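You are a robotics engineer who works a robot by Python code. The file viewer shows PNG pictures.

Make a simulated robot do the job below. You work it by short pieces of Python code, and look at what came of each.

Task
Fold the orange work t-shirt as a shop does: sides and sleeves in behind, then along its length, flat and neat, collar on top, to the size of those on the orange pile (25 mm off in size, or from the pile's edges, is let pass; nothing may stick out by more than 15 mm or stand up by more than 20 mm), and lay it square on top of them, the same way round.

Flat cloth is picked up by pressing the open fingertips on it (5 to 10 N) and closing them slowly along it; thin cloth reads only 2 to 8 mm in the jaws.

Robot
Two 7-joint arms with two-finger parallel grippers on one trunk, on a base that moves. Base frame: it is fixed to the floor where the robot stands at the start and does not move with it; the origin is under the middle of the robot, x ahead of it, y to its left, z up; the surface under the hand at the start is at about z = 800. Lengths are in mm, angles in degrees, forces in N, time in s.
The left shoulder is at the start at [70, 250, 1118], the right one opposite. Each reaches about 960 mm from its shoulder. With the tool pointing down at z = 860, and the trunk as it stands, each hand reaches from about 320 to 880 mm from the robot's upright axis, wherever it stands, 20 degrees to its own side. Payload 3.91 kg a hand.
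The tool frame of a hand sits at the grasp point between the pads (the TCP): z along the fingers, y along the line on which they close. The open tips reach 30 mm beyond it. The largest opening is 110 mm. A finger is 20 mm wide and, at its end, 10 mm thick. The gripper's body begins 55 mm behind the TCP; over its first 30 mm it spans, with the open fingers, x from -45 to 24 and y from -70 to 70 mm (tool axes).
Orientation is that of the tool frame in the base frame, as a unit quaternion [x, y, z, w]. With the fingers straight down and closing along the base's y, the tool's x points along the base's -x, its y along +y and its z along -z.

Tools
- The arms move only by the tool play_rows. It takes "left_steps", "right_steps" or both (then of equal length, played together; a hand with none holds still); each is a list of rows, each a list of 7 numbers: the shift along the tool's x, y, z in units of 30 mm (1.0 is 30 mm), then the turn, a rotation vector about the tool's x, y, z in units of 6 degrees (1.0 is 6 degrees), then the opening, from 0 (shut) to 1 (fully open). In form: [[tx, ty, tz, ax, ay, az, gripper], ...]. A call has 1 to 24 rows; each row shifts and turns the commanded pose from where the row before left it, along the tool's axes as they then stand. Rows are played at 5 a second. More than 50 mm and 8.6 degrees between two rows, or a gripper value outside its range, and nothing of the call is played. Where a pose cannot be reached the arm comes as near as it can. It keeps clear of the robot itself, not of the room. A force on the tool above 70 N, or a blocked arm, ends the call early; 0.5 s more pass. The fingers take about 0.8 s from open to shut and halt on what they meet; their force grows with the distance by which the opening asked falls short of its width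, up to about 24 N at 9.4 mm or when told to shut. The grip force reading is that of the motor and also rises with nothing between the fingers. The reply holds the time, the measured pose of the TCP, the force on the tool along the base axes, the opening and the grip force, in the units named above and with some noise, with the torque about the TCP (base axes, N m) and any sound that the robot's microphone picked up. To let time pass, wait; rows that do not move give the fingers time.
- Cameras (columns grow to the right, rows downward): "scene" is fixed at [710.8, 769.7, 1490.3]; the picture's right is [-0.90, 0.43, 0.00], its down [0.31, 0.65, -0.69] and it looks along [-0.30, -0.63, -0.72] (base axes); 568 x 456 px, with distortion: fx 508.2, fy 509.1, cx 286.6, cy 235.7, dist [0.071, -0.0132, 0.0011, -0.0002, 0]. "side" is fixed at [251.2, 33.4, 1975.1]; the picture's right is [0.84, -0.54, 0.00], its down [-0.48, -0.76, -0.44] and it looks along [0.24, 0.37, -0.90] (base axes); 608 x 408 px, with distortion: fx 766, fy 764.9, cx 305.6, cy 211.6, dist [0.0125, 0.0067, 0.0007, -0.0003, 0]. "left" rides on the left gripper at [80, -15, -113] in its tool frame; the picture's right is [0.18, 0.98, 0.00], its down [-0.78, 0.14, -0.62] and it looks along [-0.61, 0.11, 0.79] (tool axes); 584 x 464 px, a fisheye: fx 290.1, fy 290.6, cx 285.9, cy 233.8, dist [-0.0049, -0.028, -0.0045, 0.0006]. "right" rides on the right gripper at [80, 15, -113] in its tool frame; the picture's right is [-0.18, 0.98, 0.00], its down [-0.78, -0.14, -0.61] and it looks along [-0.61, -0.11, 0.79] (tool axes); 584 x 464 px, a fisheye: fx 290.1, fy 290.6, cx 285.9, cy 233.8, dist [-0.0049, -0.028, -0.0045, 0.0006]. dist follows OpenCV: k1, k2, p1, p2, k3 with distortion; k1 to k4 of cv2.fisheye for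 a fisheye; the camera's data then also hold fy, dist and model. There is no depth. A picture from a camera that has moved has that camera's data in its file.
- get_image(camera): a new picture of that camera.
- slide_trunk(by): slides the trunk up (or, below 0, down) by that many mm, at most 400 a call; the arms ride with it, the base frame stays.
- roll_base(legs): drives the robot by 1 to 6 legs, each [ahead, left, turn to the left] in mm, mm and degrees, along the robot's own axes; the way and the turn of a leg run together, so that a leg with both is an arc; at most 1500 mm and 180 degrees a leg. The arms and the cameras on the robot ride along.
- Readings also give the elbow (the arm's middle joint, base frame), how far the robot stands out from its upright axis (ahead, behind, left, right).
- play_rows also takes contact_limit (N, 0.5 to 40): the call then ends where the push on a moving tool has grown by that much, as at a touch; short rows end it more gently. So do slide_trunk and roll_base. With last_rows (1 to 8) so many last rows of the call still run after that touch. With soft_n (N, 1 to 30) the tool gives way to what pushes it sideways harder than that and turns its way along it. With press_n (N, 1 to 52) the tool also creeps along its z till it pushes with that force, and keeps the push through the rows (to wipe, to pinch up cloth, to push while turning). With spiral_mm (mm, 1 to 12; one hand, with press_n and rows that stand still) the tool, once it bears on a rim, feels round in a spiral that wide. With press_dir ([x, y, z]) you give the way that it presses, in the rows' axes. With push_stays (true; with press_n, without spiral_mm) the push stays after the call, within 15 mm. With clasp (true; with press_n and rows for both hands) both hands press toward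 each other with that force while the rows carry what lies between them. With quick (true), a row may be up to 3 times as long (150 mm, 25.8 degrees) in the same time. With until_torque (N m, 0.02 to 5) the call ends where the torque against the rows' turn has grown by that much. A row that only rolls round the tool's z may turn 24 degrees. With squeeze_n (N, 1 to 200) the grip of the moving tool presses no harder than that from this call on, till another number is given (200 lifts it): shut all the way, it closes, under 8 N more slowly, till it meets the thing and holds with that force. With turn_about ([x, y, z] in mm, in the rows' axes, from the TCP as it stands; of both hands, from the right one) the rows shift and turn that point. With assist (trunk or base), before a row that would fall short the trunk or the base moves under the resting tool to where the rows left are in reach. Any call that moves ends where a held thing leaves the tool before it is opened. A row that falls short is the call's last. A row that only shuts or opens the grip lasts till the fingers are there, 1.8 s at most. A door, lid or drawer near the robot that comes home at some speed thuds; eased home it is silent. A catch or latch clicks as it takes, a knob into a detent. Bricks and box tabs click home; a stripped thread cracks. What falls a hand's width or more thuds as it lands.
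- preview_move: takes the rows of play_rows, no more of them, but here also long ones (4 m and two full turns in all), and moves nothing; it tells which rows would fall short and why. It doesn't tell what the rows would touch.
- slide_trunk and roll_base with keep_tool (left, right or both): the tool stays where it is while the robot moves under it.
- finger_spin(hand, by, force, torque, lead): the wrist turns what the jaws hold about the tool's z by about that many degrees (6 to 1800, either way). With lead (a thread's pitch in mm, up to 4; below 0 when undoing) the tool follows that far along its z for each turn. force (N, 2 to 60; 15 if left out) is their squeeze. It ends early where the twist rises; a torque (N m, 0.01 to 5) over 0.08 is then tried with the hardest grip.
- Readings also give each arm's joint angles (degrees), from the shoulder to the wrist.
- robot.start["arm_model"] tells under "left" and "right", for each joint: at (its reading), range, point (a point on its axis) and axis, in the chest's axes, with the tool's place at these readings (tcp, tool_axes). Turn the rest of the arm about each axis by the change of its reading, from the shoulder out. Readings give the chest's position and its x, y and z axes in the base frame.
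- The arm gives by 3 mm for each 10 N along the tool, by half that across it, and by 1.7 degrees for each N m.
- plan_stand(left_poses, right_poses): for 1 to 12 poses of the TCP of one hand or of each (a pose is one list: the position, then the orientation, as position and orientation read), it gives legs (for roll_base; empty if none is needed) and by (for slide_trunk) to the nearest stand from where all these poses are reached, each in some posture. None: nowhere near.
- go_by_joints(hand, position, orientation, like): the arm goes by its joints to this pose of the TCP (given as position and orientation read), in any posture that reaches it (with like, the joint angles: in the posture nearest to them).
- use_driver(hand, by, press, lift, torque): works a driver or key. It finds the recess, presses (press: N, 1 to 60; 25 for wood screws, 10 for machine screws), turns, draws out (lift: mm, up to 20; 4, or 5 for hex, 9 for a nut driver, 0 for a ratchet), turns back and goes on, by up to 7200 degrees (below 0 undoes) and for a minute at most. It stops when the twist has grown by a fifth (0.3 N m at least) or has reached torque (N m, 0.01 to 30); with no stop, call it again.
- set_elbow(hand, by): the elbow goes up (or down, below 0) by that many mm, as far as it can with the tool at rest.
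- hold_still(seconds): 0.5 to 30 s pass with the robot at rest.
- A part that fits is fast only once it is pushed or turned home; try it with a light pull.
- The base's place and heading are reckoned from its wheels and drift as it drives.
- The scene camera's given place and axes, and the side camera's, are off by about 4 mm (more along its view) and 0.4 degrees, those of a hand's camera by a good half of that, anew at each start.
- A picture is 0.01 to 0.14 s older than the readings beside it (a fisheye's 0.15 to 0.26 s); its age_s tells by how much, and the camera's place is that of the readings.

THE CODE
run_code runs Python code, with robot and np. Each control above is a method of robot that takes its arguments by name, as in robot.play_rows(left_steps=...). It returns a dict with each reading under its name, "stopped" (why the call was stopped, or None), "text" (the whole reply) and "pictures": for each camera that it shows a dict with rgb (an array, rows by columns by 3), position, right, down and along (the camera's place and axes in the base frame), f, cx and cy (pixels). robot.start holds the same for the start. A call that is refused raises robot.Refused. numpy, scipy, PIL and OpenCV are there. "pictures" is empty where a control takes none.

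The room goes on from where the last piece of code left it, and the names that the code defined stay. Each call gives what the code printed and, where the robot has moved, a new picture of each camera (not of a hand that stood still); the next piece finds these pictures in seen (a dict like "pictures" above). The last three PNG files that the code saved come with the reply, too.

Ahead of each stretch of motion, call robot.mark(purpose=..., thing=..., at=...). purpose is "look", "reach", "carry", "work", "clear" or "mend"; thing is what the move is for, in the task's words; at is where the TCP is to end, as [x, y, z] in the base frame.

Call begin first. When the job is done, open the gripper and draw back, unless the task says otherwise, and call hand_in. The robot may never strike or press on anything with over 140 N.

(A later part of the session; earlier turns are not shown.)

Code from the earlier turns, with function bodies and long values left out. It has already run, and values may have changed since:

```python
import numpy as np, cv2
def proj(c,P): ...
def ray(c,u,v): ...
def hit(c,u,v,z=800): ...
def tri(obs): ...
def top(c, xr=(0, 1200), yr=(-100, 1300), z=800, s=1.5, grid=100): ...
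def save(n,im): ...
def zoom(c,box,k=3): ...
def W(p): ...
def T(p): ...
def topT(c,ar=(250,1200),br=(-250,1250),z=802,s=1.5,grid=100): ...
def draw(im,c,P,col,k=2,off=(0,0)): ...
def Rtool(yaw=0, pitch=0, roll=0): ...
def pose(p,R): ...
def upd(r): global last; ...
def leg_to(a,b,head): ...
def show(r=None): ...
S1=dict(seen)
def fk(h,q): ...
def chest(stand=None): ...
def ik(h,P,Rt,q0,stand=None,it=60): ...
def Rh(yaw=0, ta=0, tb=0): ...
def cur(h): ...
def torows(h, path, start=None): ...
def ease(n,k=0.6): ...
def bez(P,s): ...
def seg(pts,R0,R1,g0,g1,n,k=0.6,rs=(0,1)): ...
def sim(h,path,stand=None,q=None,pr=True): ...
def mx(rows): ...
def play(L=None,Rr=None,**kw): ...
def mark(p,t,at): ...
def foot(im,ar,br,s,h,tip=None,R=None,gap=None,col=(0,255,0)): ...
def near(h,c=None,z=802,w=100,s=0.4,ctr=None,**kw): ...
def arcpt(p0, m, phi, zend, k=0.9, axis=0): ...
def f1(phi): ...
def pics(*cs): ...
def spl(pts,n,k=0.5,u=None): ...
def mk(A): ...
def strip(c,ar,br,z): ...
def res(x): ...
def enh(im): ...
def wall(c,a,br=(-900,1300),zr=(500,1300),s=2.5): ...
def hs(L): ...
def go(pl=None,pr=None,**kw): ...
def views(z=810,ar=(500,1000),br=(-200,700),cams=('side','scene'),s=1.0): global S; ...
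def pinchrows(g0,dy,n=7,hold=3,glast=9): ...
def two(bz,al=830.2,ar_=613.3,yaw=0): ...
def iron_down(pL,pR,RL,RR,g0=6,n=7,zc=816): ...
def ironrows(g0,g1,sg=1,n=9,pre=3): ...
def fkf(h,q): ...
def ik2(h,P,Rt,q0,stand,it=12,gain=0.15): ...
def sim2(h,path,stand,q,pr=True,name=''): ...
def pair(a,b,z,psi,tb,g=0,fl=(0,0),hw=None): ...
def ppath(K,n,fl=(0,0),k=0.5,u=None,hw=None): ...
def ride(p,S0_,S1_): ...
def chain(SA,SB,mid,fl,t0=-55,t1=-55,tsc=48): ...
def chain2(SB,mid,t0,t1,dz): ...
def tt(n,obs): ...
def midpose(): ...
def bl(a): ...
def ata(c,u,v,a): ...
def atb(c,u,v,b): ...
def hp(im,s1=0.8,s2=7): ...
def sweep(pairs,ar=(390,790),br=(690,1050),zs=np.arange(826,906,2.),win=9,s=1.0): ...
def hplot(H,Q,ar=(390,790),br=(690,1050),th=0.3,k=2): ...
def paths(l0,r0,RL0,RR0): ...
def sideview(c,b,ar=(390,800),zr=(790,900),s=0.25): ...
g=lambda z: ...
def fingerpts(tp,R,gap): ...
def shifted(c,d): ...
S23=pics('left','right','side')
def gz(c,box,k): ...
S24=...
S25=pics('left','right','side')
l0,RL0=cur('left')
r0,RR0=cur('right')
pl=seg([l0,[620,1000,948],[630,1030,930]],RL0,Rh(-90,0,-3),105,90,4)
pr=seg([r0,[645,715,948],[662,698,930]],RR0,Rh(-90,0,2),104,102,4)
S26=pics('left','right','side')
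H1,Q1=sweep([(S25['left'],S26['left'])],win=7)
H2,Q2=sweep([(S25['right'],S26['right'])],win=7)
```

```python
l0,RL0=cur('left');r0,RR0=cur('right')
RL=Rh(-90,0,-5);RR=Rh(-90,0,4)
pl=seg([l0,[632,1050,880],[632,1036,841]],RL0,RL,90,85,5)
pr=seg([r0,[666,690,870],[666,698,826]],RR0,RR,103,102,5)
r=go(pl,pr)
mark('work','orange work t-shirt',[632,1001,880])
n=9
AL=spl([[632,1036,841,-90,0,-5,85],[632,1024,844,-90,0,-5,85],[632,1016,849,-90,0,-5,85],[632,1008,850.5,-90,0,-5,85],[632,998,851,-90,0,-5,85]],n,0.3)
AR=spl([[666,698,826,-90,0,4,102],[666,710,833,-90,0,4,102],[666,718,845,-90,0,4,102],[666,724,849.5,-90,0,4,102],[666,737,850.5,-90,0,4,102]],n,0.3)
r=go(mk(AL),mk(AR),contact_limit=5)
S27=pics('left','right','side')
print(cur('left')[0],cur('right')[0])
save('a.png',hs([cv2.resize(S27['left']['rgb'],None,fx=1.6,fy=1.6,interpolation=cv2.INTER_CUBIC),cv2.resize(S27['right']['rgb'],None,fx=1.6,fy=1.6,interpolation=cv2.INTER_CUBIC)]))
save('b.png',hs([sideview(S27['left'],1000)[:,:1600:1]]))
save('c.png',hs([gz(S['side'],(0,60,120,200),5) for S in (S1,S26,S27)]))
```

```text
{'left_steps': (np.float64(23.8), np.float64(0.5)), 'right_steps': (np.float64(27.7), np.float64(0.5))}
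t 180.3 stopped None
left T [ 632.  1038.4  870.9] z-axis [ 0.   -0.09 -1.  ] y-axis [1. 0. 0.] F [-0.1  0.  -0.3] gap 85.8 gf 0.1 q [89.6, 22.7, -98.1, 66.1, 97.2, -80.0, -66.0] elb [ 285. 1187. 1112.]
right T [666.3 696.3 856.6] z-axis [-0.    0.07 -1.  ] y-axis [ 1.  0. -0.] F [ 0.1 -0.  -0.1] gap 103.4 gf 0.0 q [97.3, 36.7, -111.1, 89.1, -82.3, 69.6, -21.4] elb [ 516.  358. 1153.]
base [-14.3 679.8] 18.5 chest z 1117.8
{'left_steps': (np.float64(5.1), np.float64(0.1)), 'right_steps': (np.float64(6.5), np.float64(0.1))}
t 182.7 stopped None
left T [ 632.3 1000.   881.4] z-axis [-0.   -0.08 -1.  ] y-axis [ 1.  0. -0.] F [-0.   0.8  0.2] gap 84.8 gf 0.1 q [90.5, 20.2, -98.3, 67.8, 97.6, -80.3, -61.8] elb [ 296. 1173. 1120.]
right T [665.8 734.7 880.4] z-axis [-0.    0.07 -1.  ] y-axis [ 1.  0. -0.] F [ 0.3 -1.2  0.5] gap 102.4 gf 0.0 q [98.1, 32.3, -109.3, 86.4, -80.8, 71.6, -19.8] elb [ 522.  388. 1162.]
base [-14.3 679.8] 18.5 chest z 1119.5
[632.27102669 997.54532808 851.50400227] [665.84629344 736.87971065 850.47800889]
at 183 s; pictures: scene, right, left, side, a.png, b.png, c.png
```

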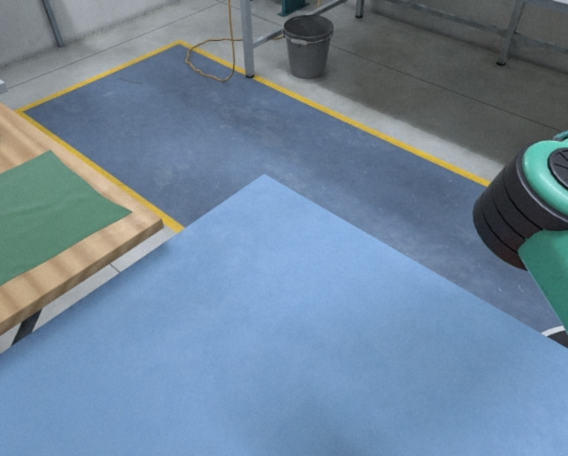

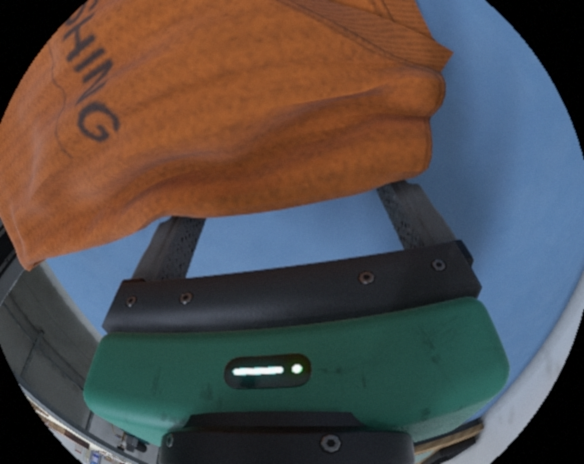

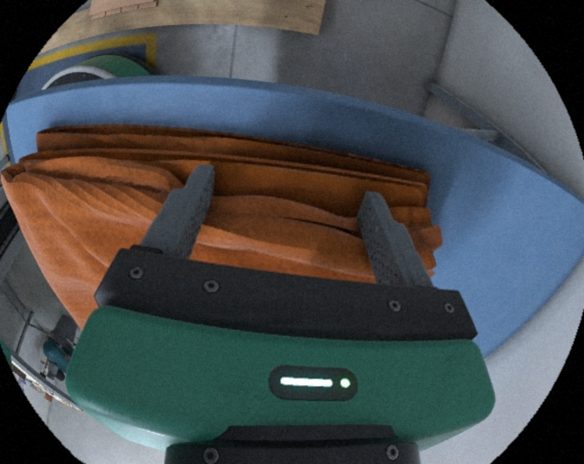

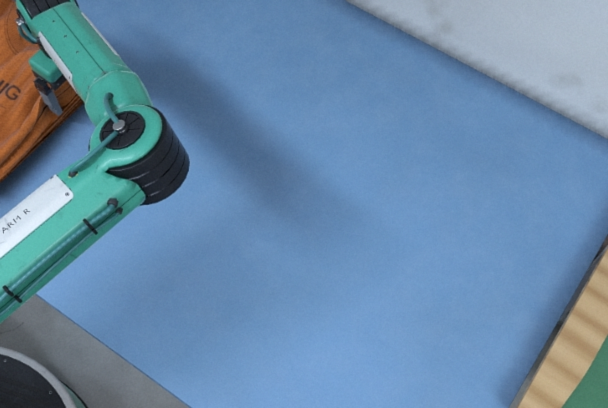

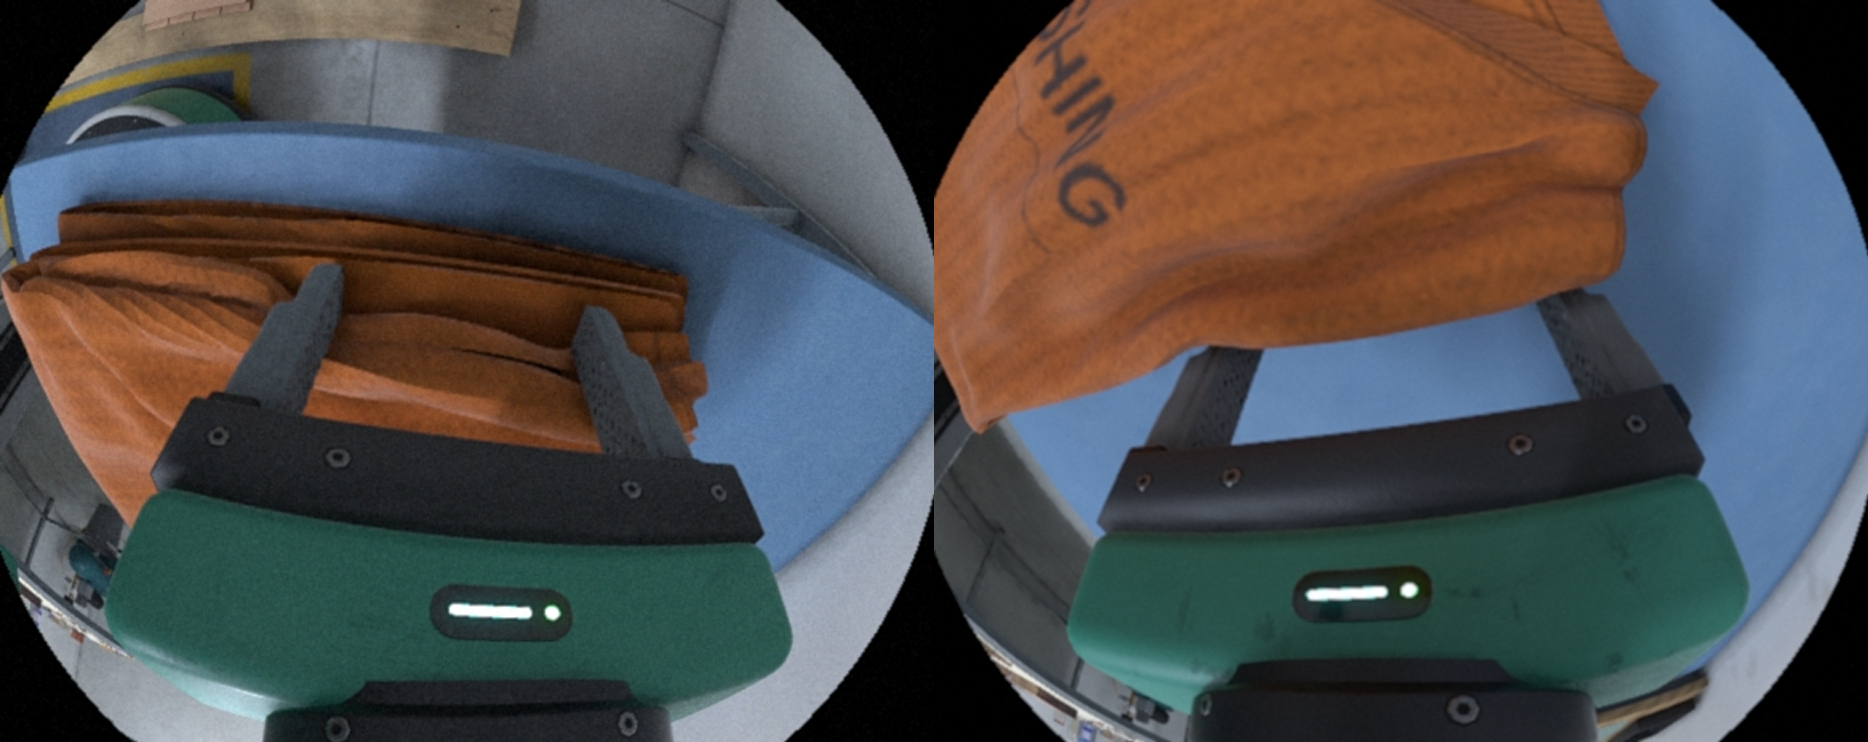

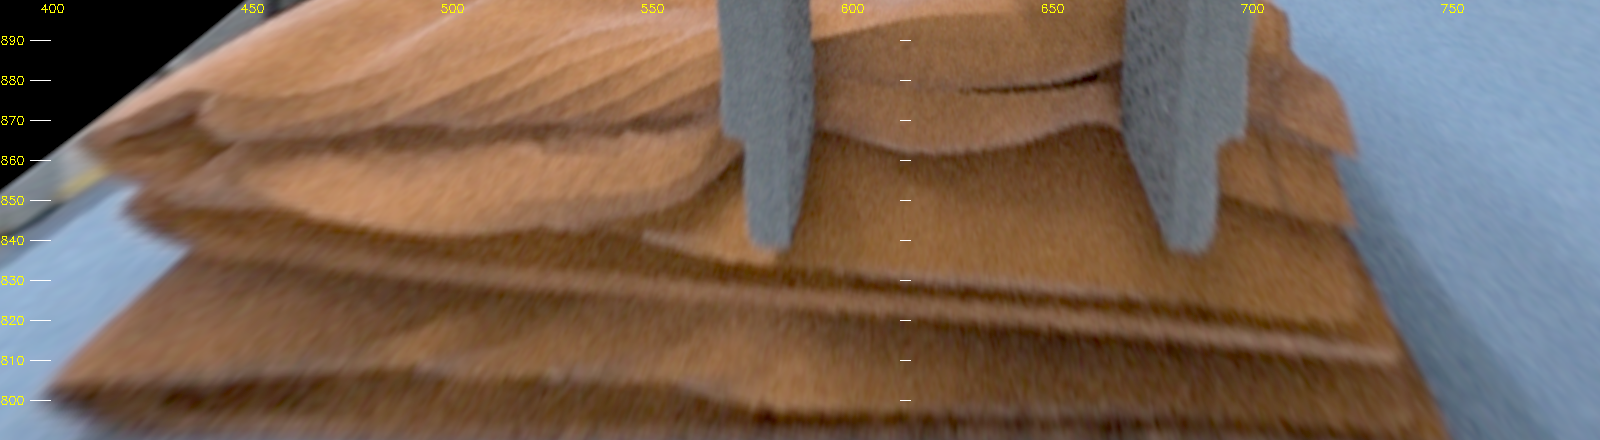

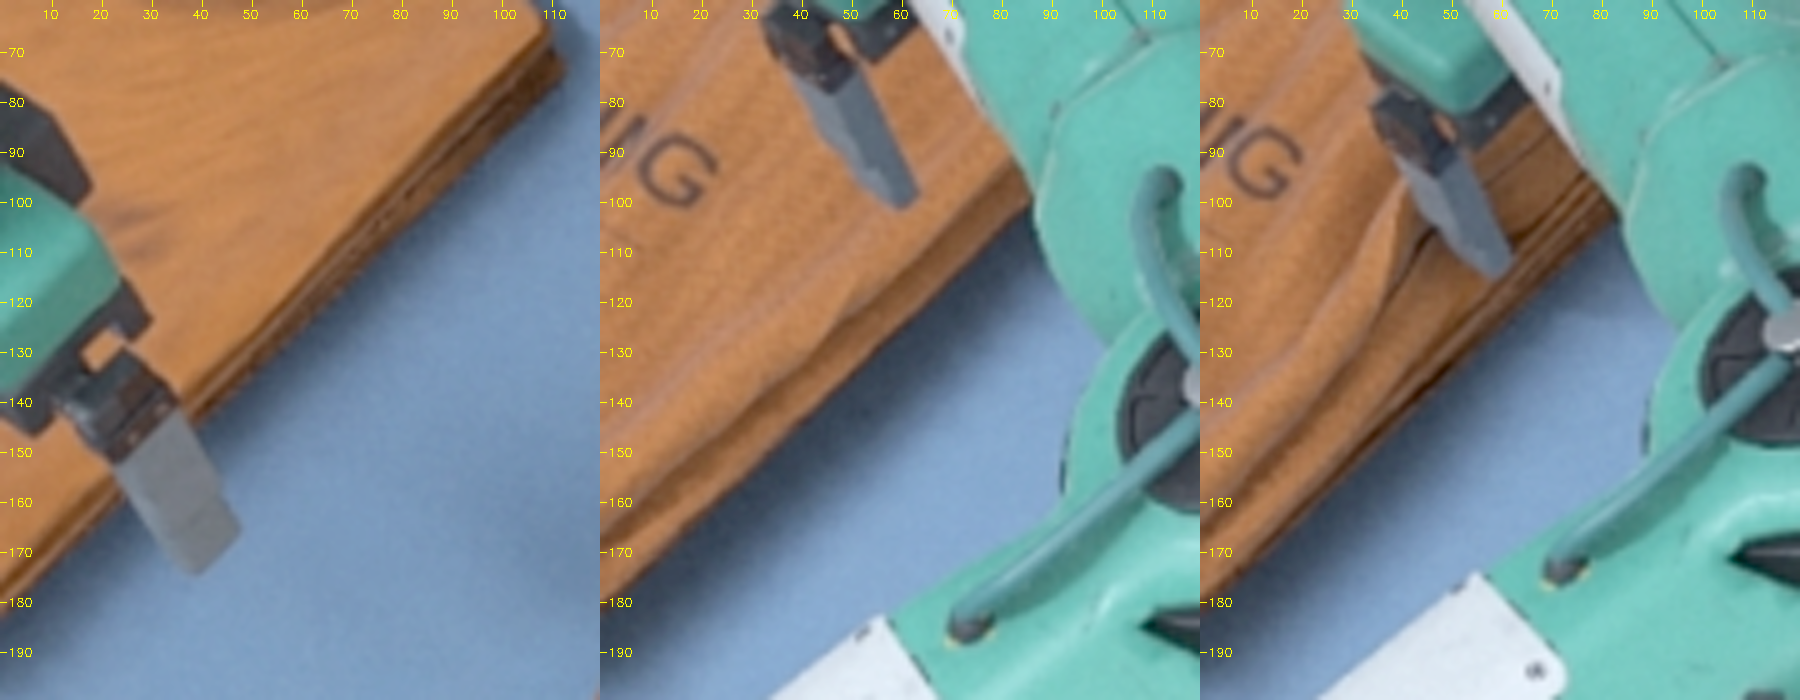

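```python
mark('clear','orange work t-shirt',[625,1020,975])
AL=spl([[632,998,851.5,-90,0,-5,85],[632,1018,851.5,-90,0,-5,85],[632,1036,866,-90,0,-5,88],[630,1034,910,-90,0,-2,98],[625,1015,945,-90,0,0,108]],10,0.4)
AR=spl([[666,737,850.5,-90,0,4,102],[666,716,850.5,-90,0,4,102],[665,698,864,-90,0,3,103],[655,682,910,-90,0,1,106],[640,662,945,-90,0,0,108]],10,0.4)
r=go(mk(AL),mk(AR))
S28=pics('left','right','side')
save('a.png',hs([cv2.resize(S28['left']['rgb'],None,fx=1.6,fy=1.6,interpolation=cv2.INTER_CUBIC),cv2.resize(S28['right']['rgb'],None,fx=1.6,fy=1.6,interpolation=cv2.INTER_CUBIC)]))
save('c.png',hs([topT(S28[c],(370,830),(660,1080),855,0.7,50) for c in ('side','left','right')]))
save('b.png',hs([gz(S['side'],(0,60,120,200),5) for S in (S1,S26,S28)]))
```

```text
{'left_steps': (np.float64(16.8), np.float64(1.4)), 'right_steps': (np.float64(17.4), np.float64(0.8))}
t 185.4 stopped None
left T [ 624.8 1015.4  973.9] z-axis [ 0.   -0.01 -1.  ] y-axis [1. 0. 0.] F [-0.5 -0.1 -0.2] gap 105.8 gf 0.0 q [98.6, 21.4, -97.4, 70.0, 99.1, -88.4, -60.6] elb [ 287. 1179. 1172.]
right T [639.9 662.3 974.7] z-axis [ 0. -0. -1.] y-axis [1. 0. 0.] F [ 0.2 -0.4 -0.5] gap 105.4 gf 0.1 q [108.9, 41.5, -109.1, 96.6, -77.1, 82.3, -19.5] elb [ 494.  322. 1213.]
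base [-14.4 679.9] 18.5 chest z 1117.5
at 185 s; pictures: scene, right, left, side, a.png, c.png, b.png
```

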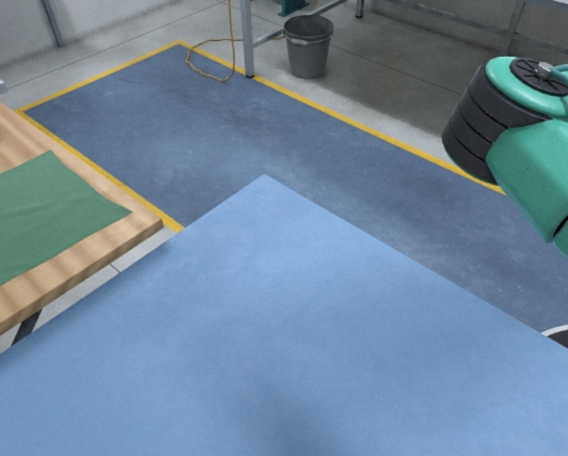

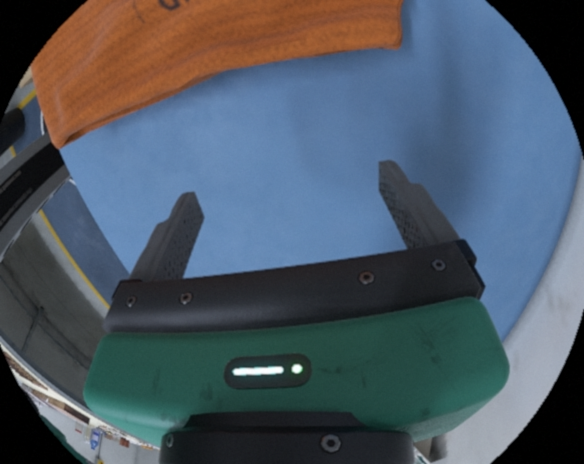

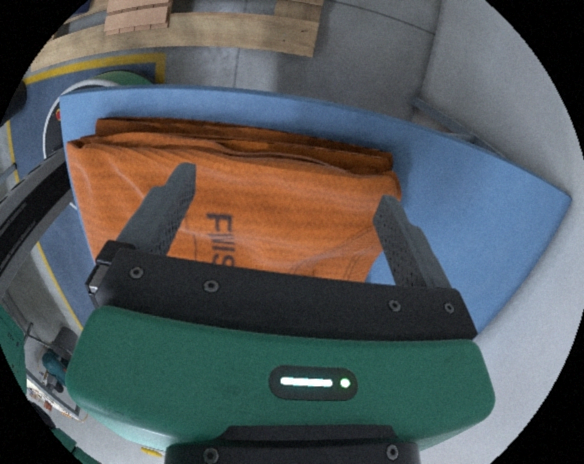

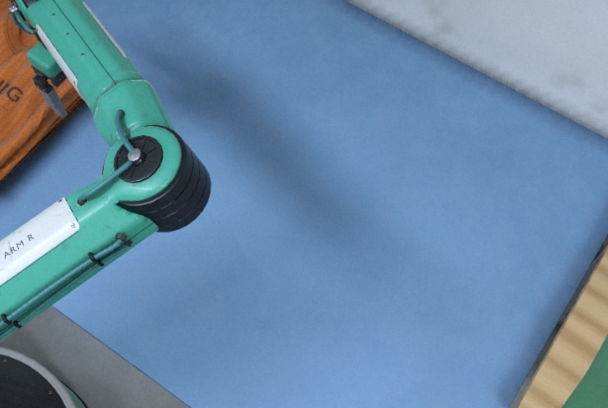

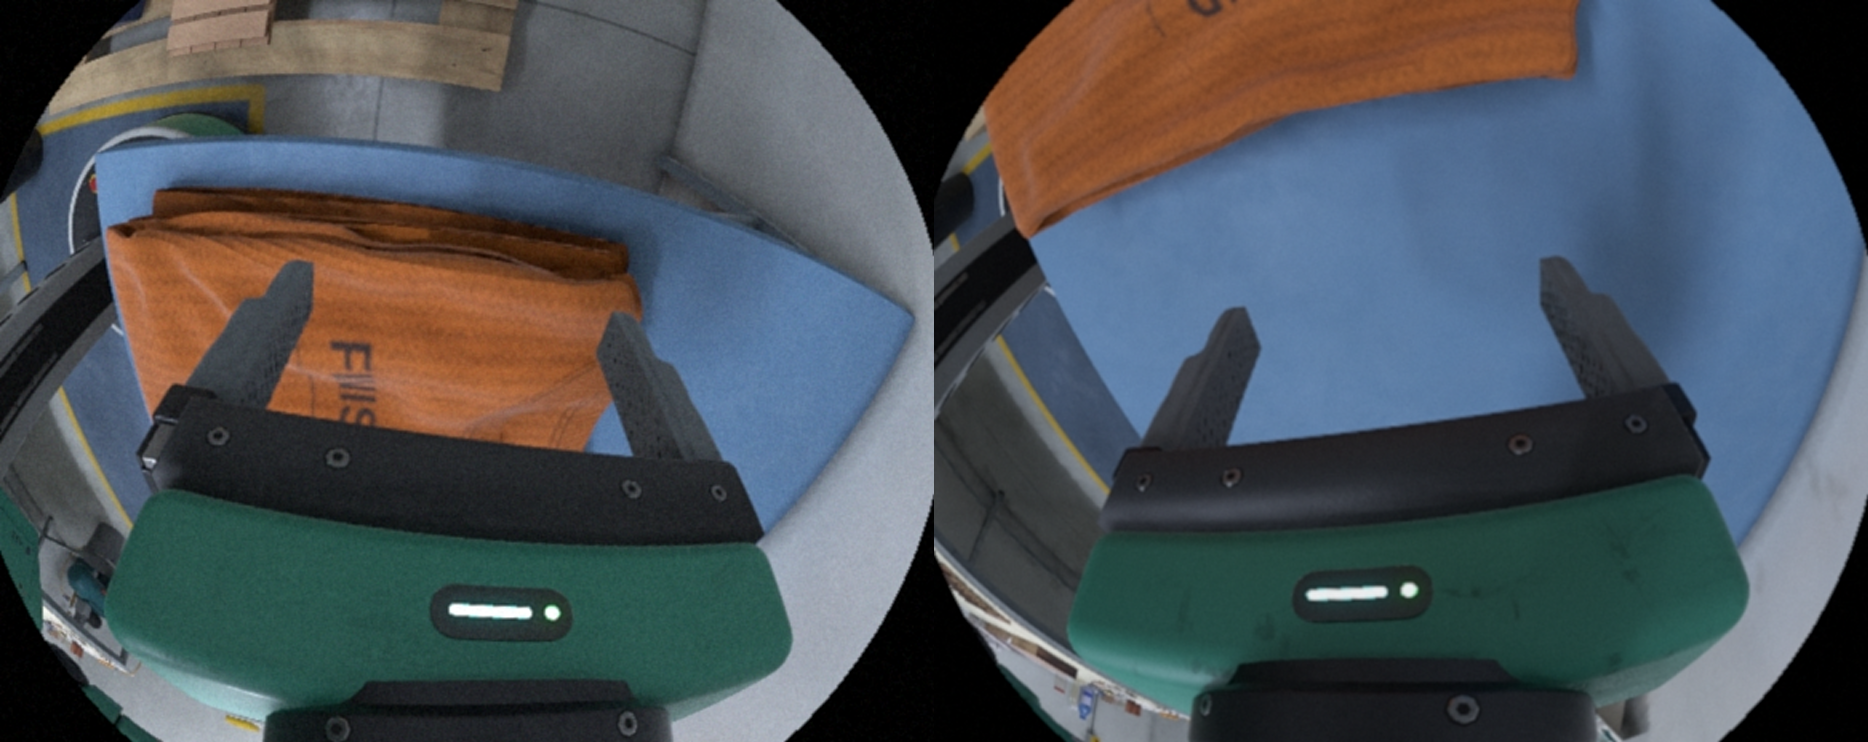

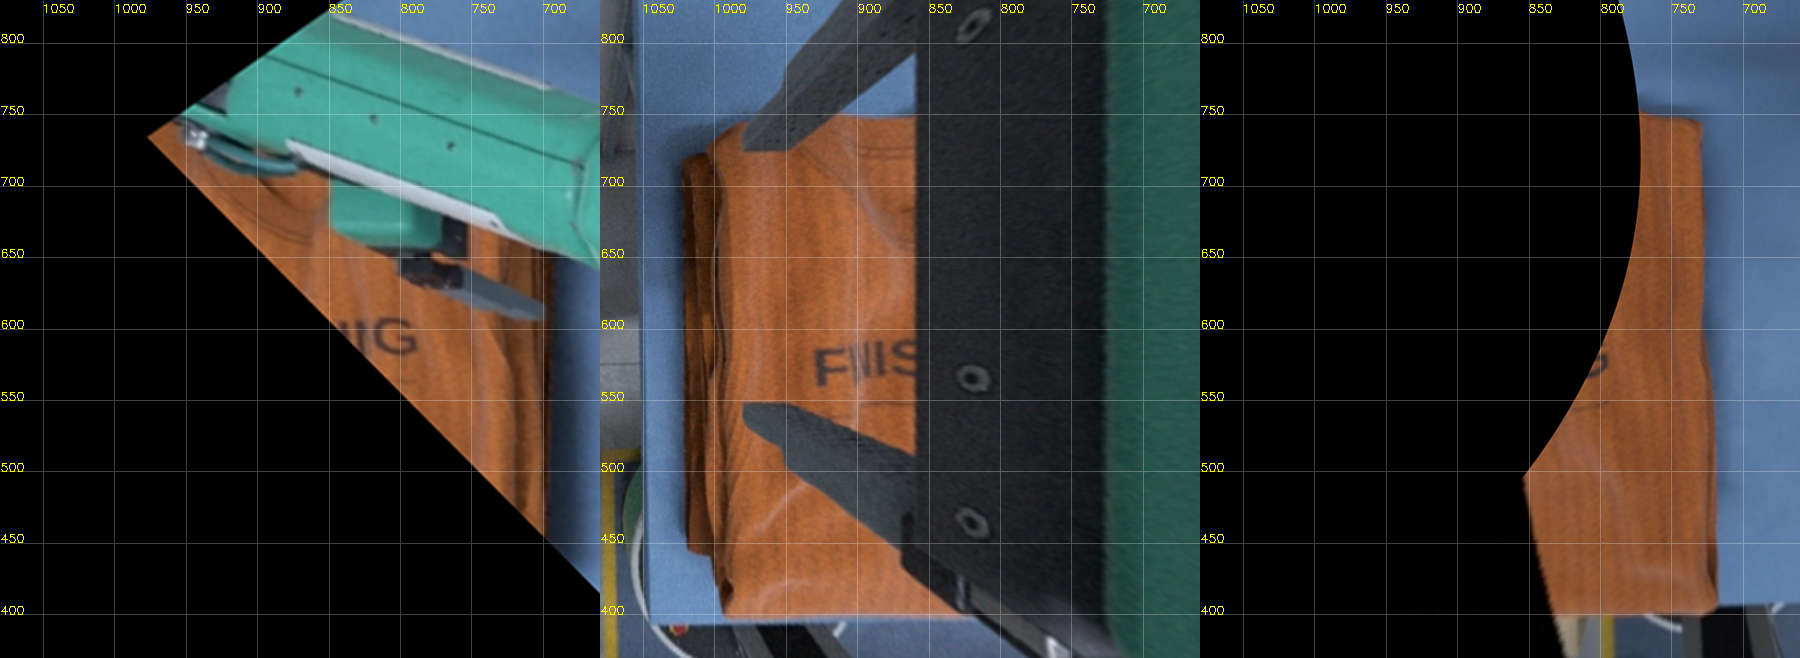

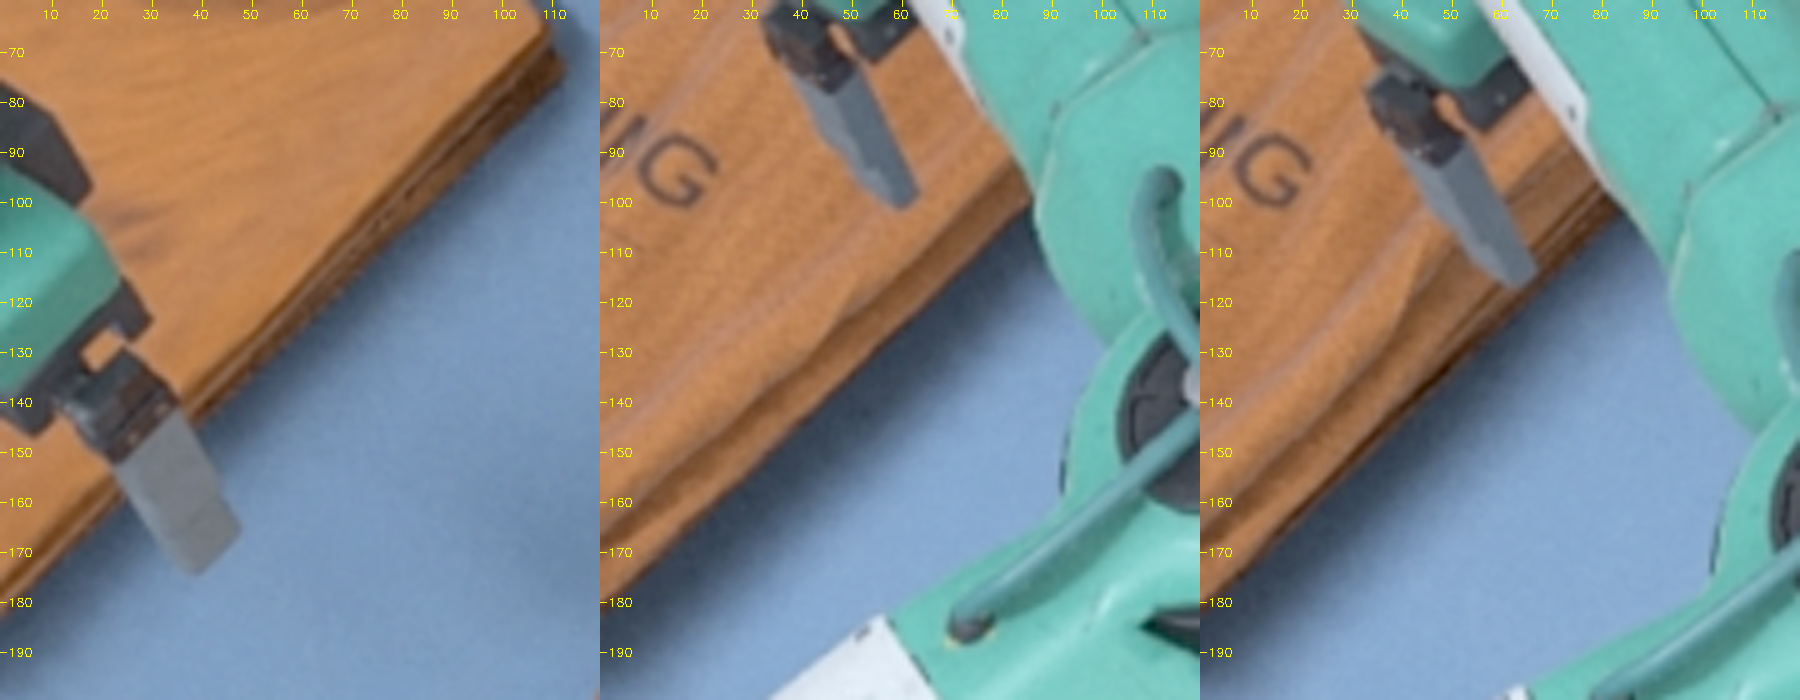

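```python
mark('reach','orange work t-shirt',[610,945,980])
l0,RL0=cur('left');r0,RR0=cur('right')
pl=seg([l0,[605,945,950]],RL0,Rh(-90,0,0),108,108,4)
pr=seg([r0,[630,750,950]],RR0,Rh(-90,0,0),108,108,4)
r=go(pl,pr)
S29=pics('left','right','side')
save('a.png',hs([cv2.resize(S29['left']['rgb'],None,fx=1.6,fy=1.6,interpolation=cv2.INTER_CUBIC),cv2.resize(S29['right']['rgb'],None,fx=1.6,fy=1.6,interpolation=cv2.INTER_CUBIC)]))
save('c.png',hs([topT(S29[c],(370,830),(660,1080),862,0.7,50) for c in ('side','left','right')]))
H1,Q1=sweep([(S28['left'],S29['left'])],win=7);H2,Q2=sweep([(S28['right'],S29['right'])],win=7)
H3,Q3=sweep([(S29['left'],shifted(S29['right'],[1,-6,0]))],win=7)
save('h.png',hs([hplot(H1,Q1)[:,:560],hplot(H3,Q3),hplot(H2,Q2)[:,360:]]))
```

```text
{'left_steps': (np.float64(22.9), np.float64(0.1)), 'right_steps': (np.float64(27.6), np.float64(0.1))}
t 186.6 stopped None
left T [604.9 945.7 980.2] z-axis [ 0.  0. -1.] y-axis [ 1. -0.  0.] F [-0.1  0.1 -0.3] gap 105.8 gf 0.0 q [99.7, 18.2, -97.1, 76.4, 99.5, -88.1, -51.3] elb [ 299. 1161. 1181.]
right T [630.4 750.  980.4] z-axis [-0.    0.01 -1.  ] y-axis [ 1. -0. -0.] F [ 0.  -0.2 -0.4] gap 105.4 gf 0.1 q [106.9, 30.4, -106.4, 90.2, -75.5, 82.2, -14.6] elb [ 514.  397. 1217.]
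base [-14.3 679.8] 18.5 chest z 1118.6
at 187 s; pictures: scene, right, left, side, a.png, c.png, h.png
```

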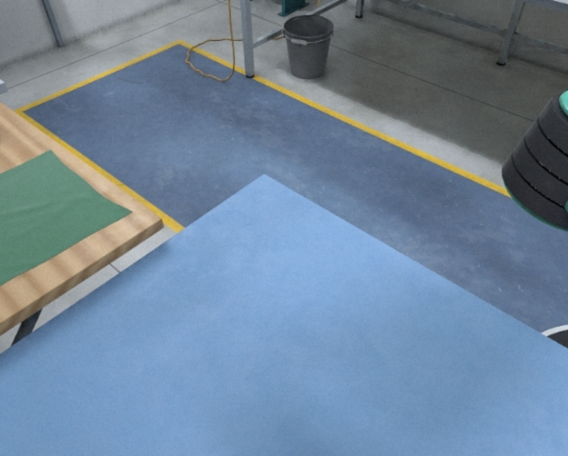

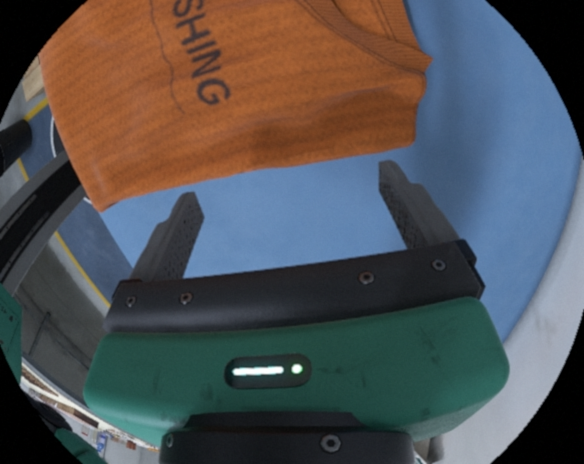

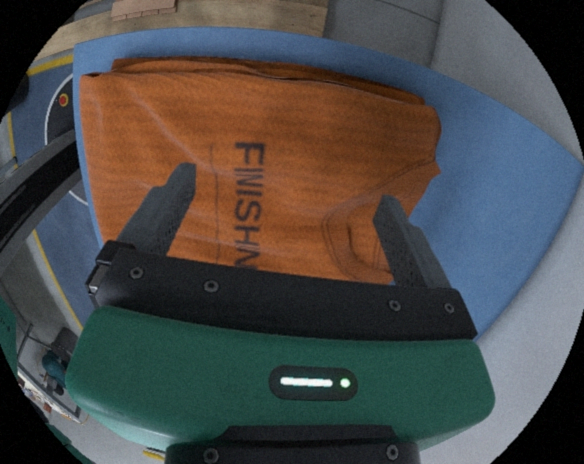

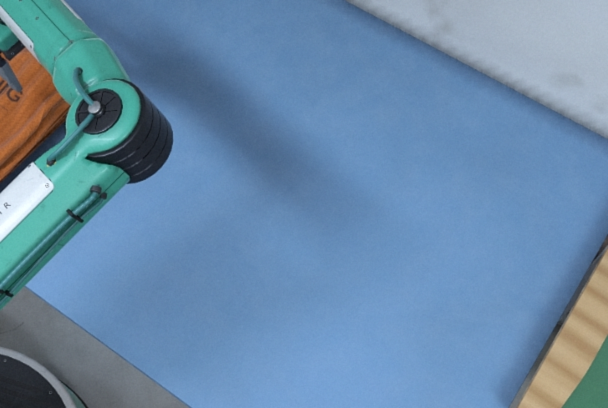

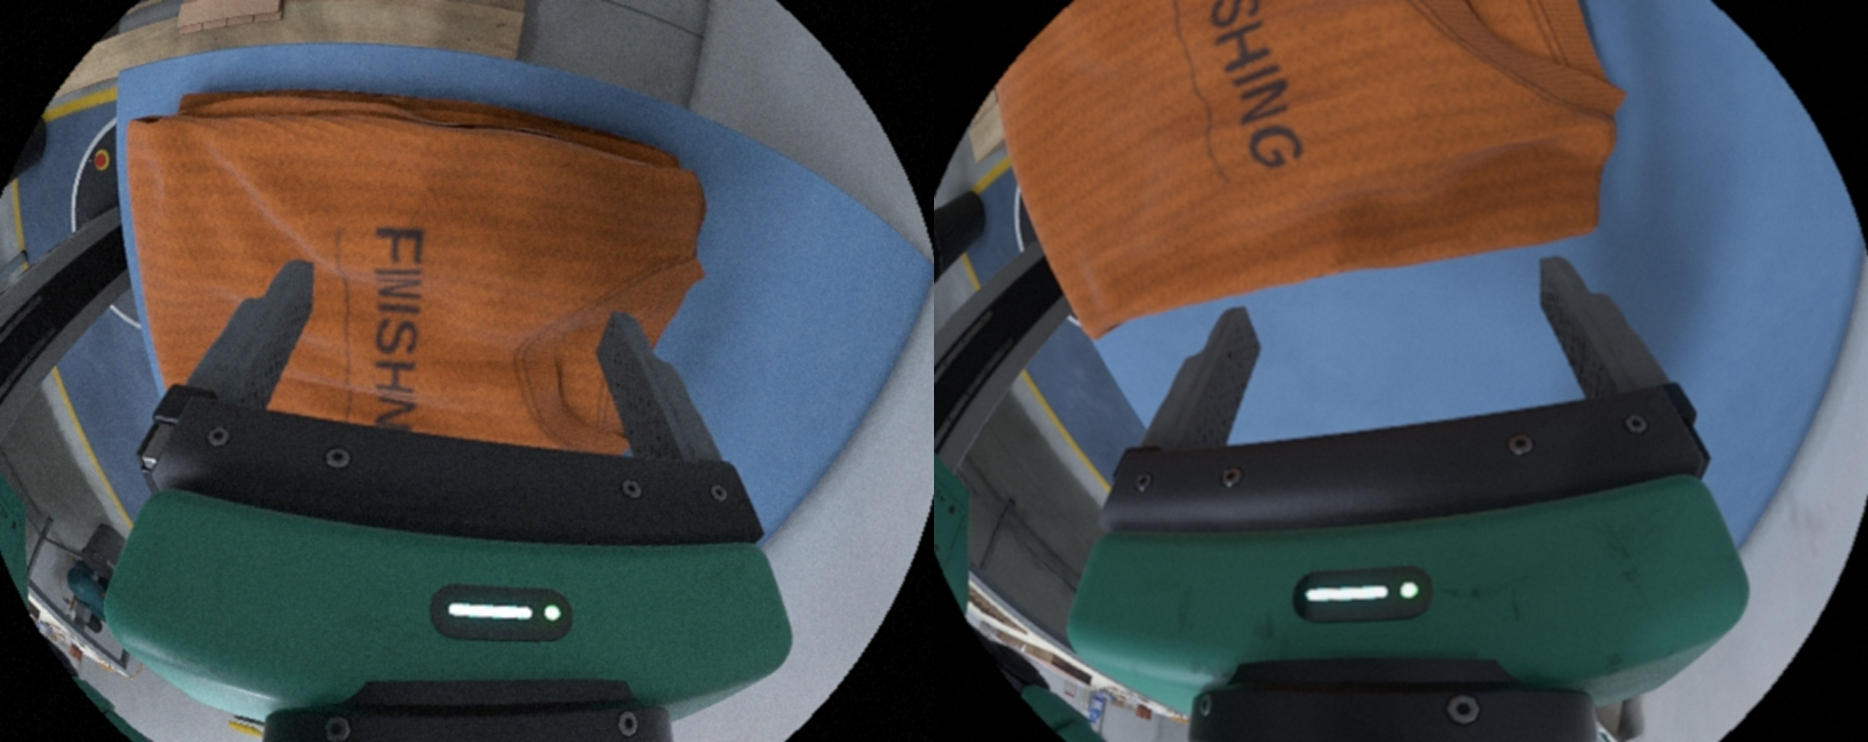

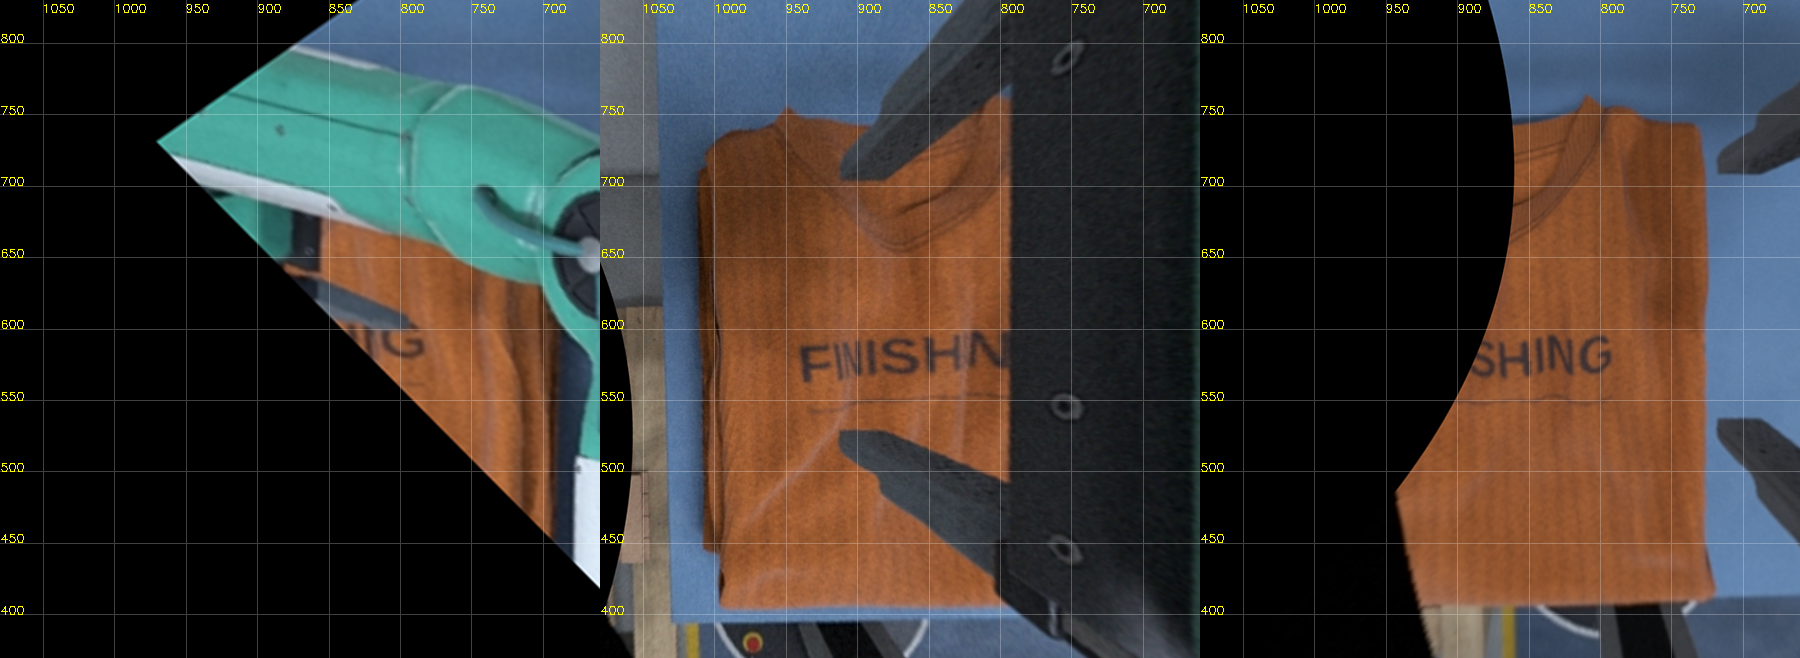

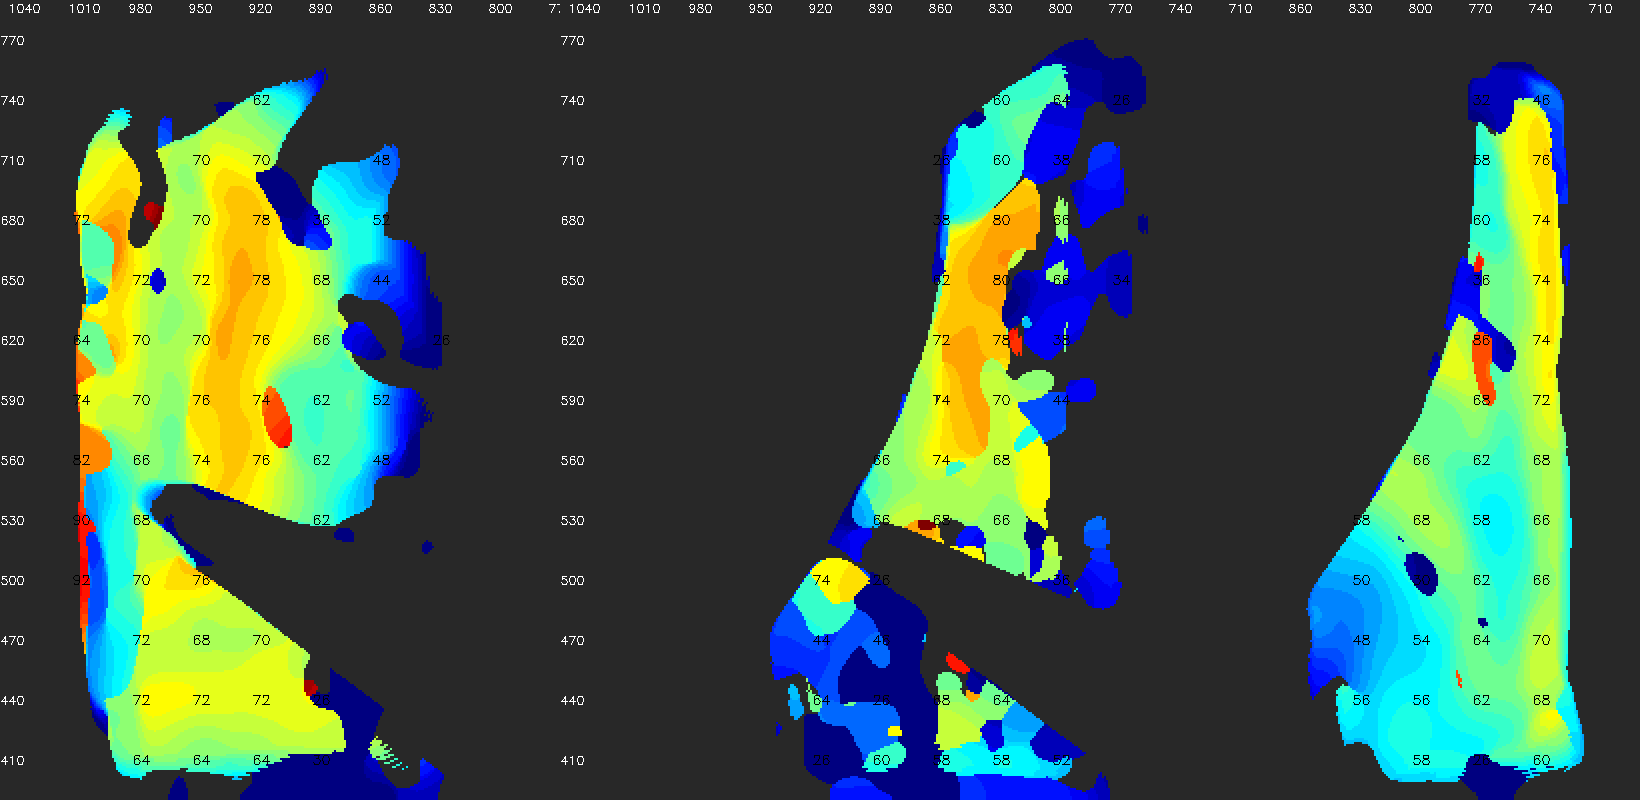

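```python
mark('reach','orange work t-shirt',[625,850,970])
l0,RL0=cur('left');r0,RR0=cur('right')
pl=seg([l0,[615,865,945]],RL0,Rh(-90,0,0),108,108,6)
pr=seg([r0,[620,680,965],[610,612,965]],RR0,Rh(-90,0,14),108,108,6)
r=go(pl,pr)
S30=pics('left','right','side')
save('a.png',hs([cv2.resize(S30['left']['rgb'],None,fx=1.6,fy=1.6,interpolation=cv2.INTER_CUBIC),cv2.resize(S30['right']['rgb'],None,fx=1.6,fy=1.6,interpolation=cv2.INTER_CUBIC)]))
save('c.png',hs([topT(S30[c],(370,830),(660,1080),862,0.7,50) for c in ('side','left','right')]))
H1,Q1=sweep([(S30['left'],S29['left'])],win=6);H3,Q3=sweep([(S29['right'],shifted(S30['left'],[-1,6,0]))],win=7)
save('h.png',hs([hplot(H1,Q1),hplot(H3,Q3)]))
```

```text
{'left_steps': (np.float64(17.7), np.float64(0.1)), 'right_steps': (np.float64(32.1), np.float64(3.0))}
t 188.3 stopped None
left T [614.5 864.  975.5] z-axis [-0.  0. -1.] y-axis [ 1. -0. -0.] F [-0.1  0.1  0. ] gap 105.8 gf 0.1 q [99.2, 9.3, -96.7, 72.6, 100.0, -87.7, -46.1] elb [ 330. 1107. 1179.]
right T [609.4 604.7 994.4] z-axis [-0.    0.24 -0.97] y-axis [ 1.  0. -0.] F [ 0.3  0.1 -0.6] gap 105.4 gf 0.1 q [109.6, 57.4, -105.3, 107.8, -74.4, 75.3, -23.5] elb [ 444.  225. 1190.]
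base [-14.4 679.9] 18.5 chest z 1117.2
at 188 s; pictures: scene, right, left, side, a.png, c.png, h.png
```

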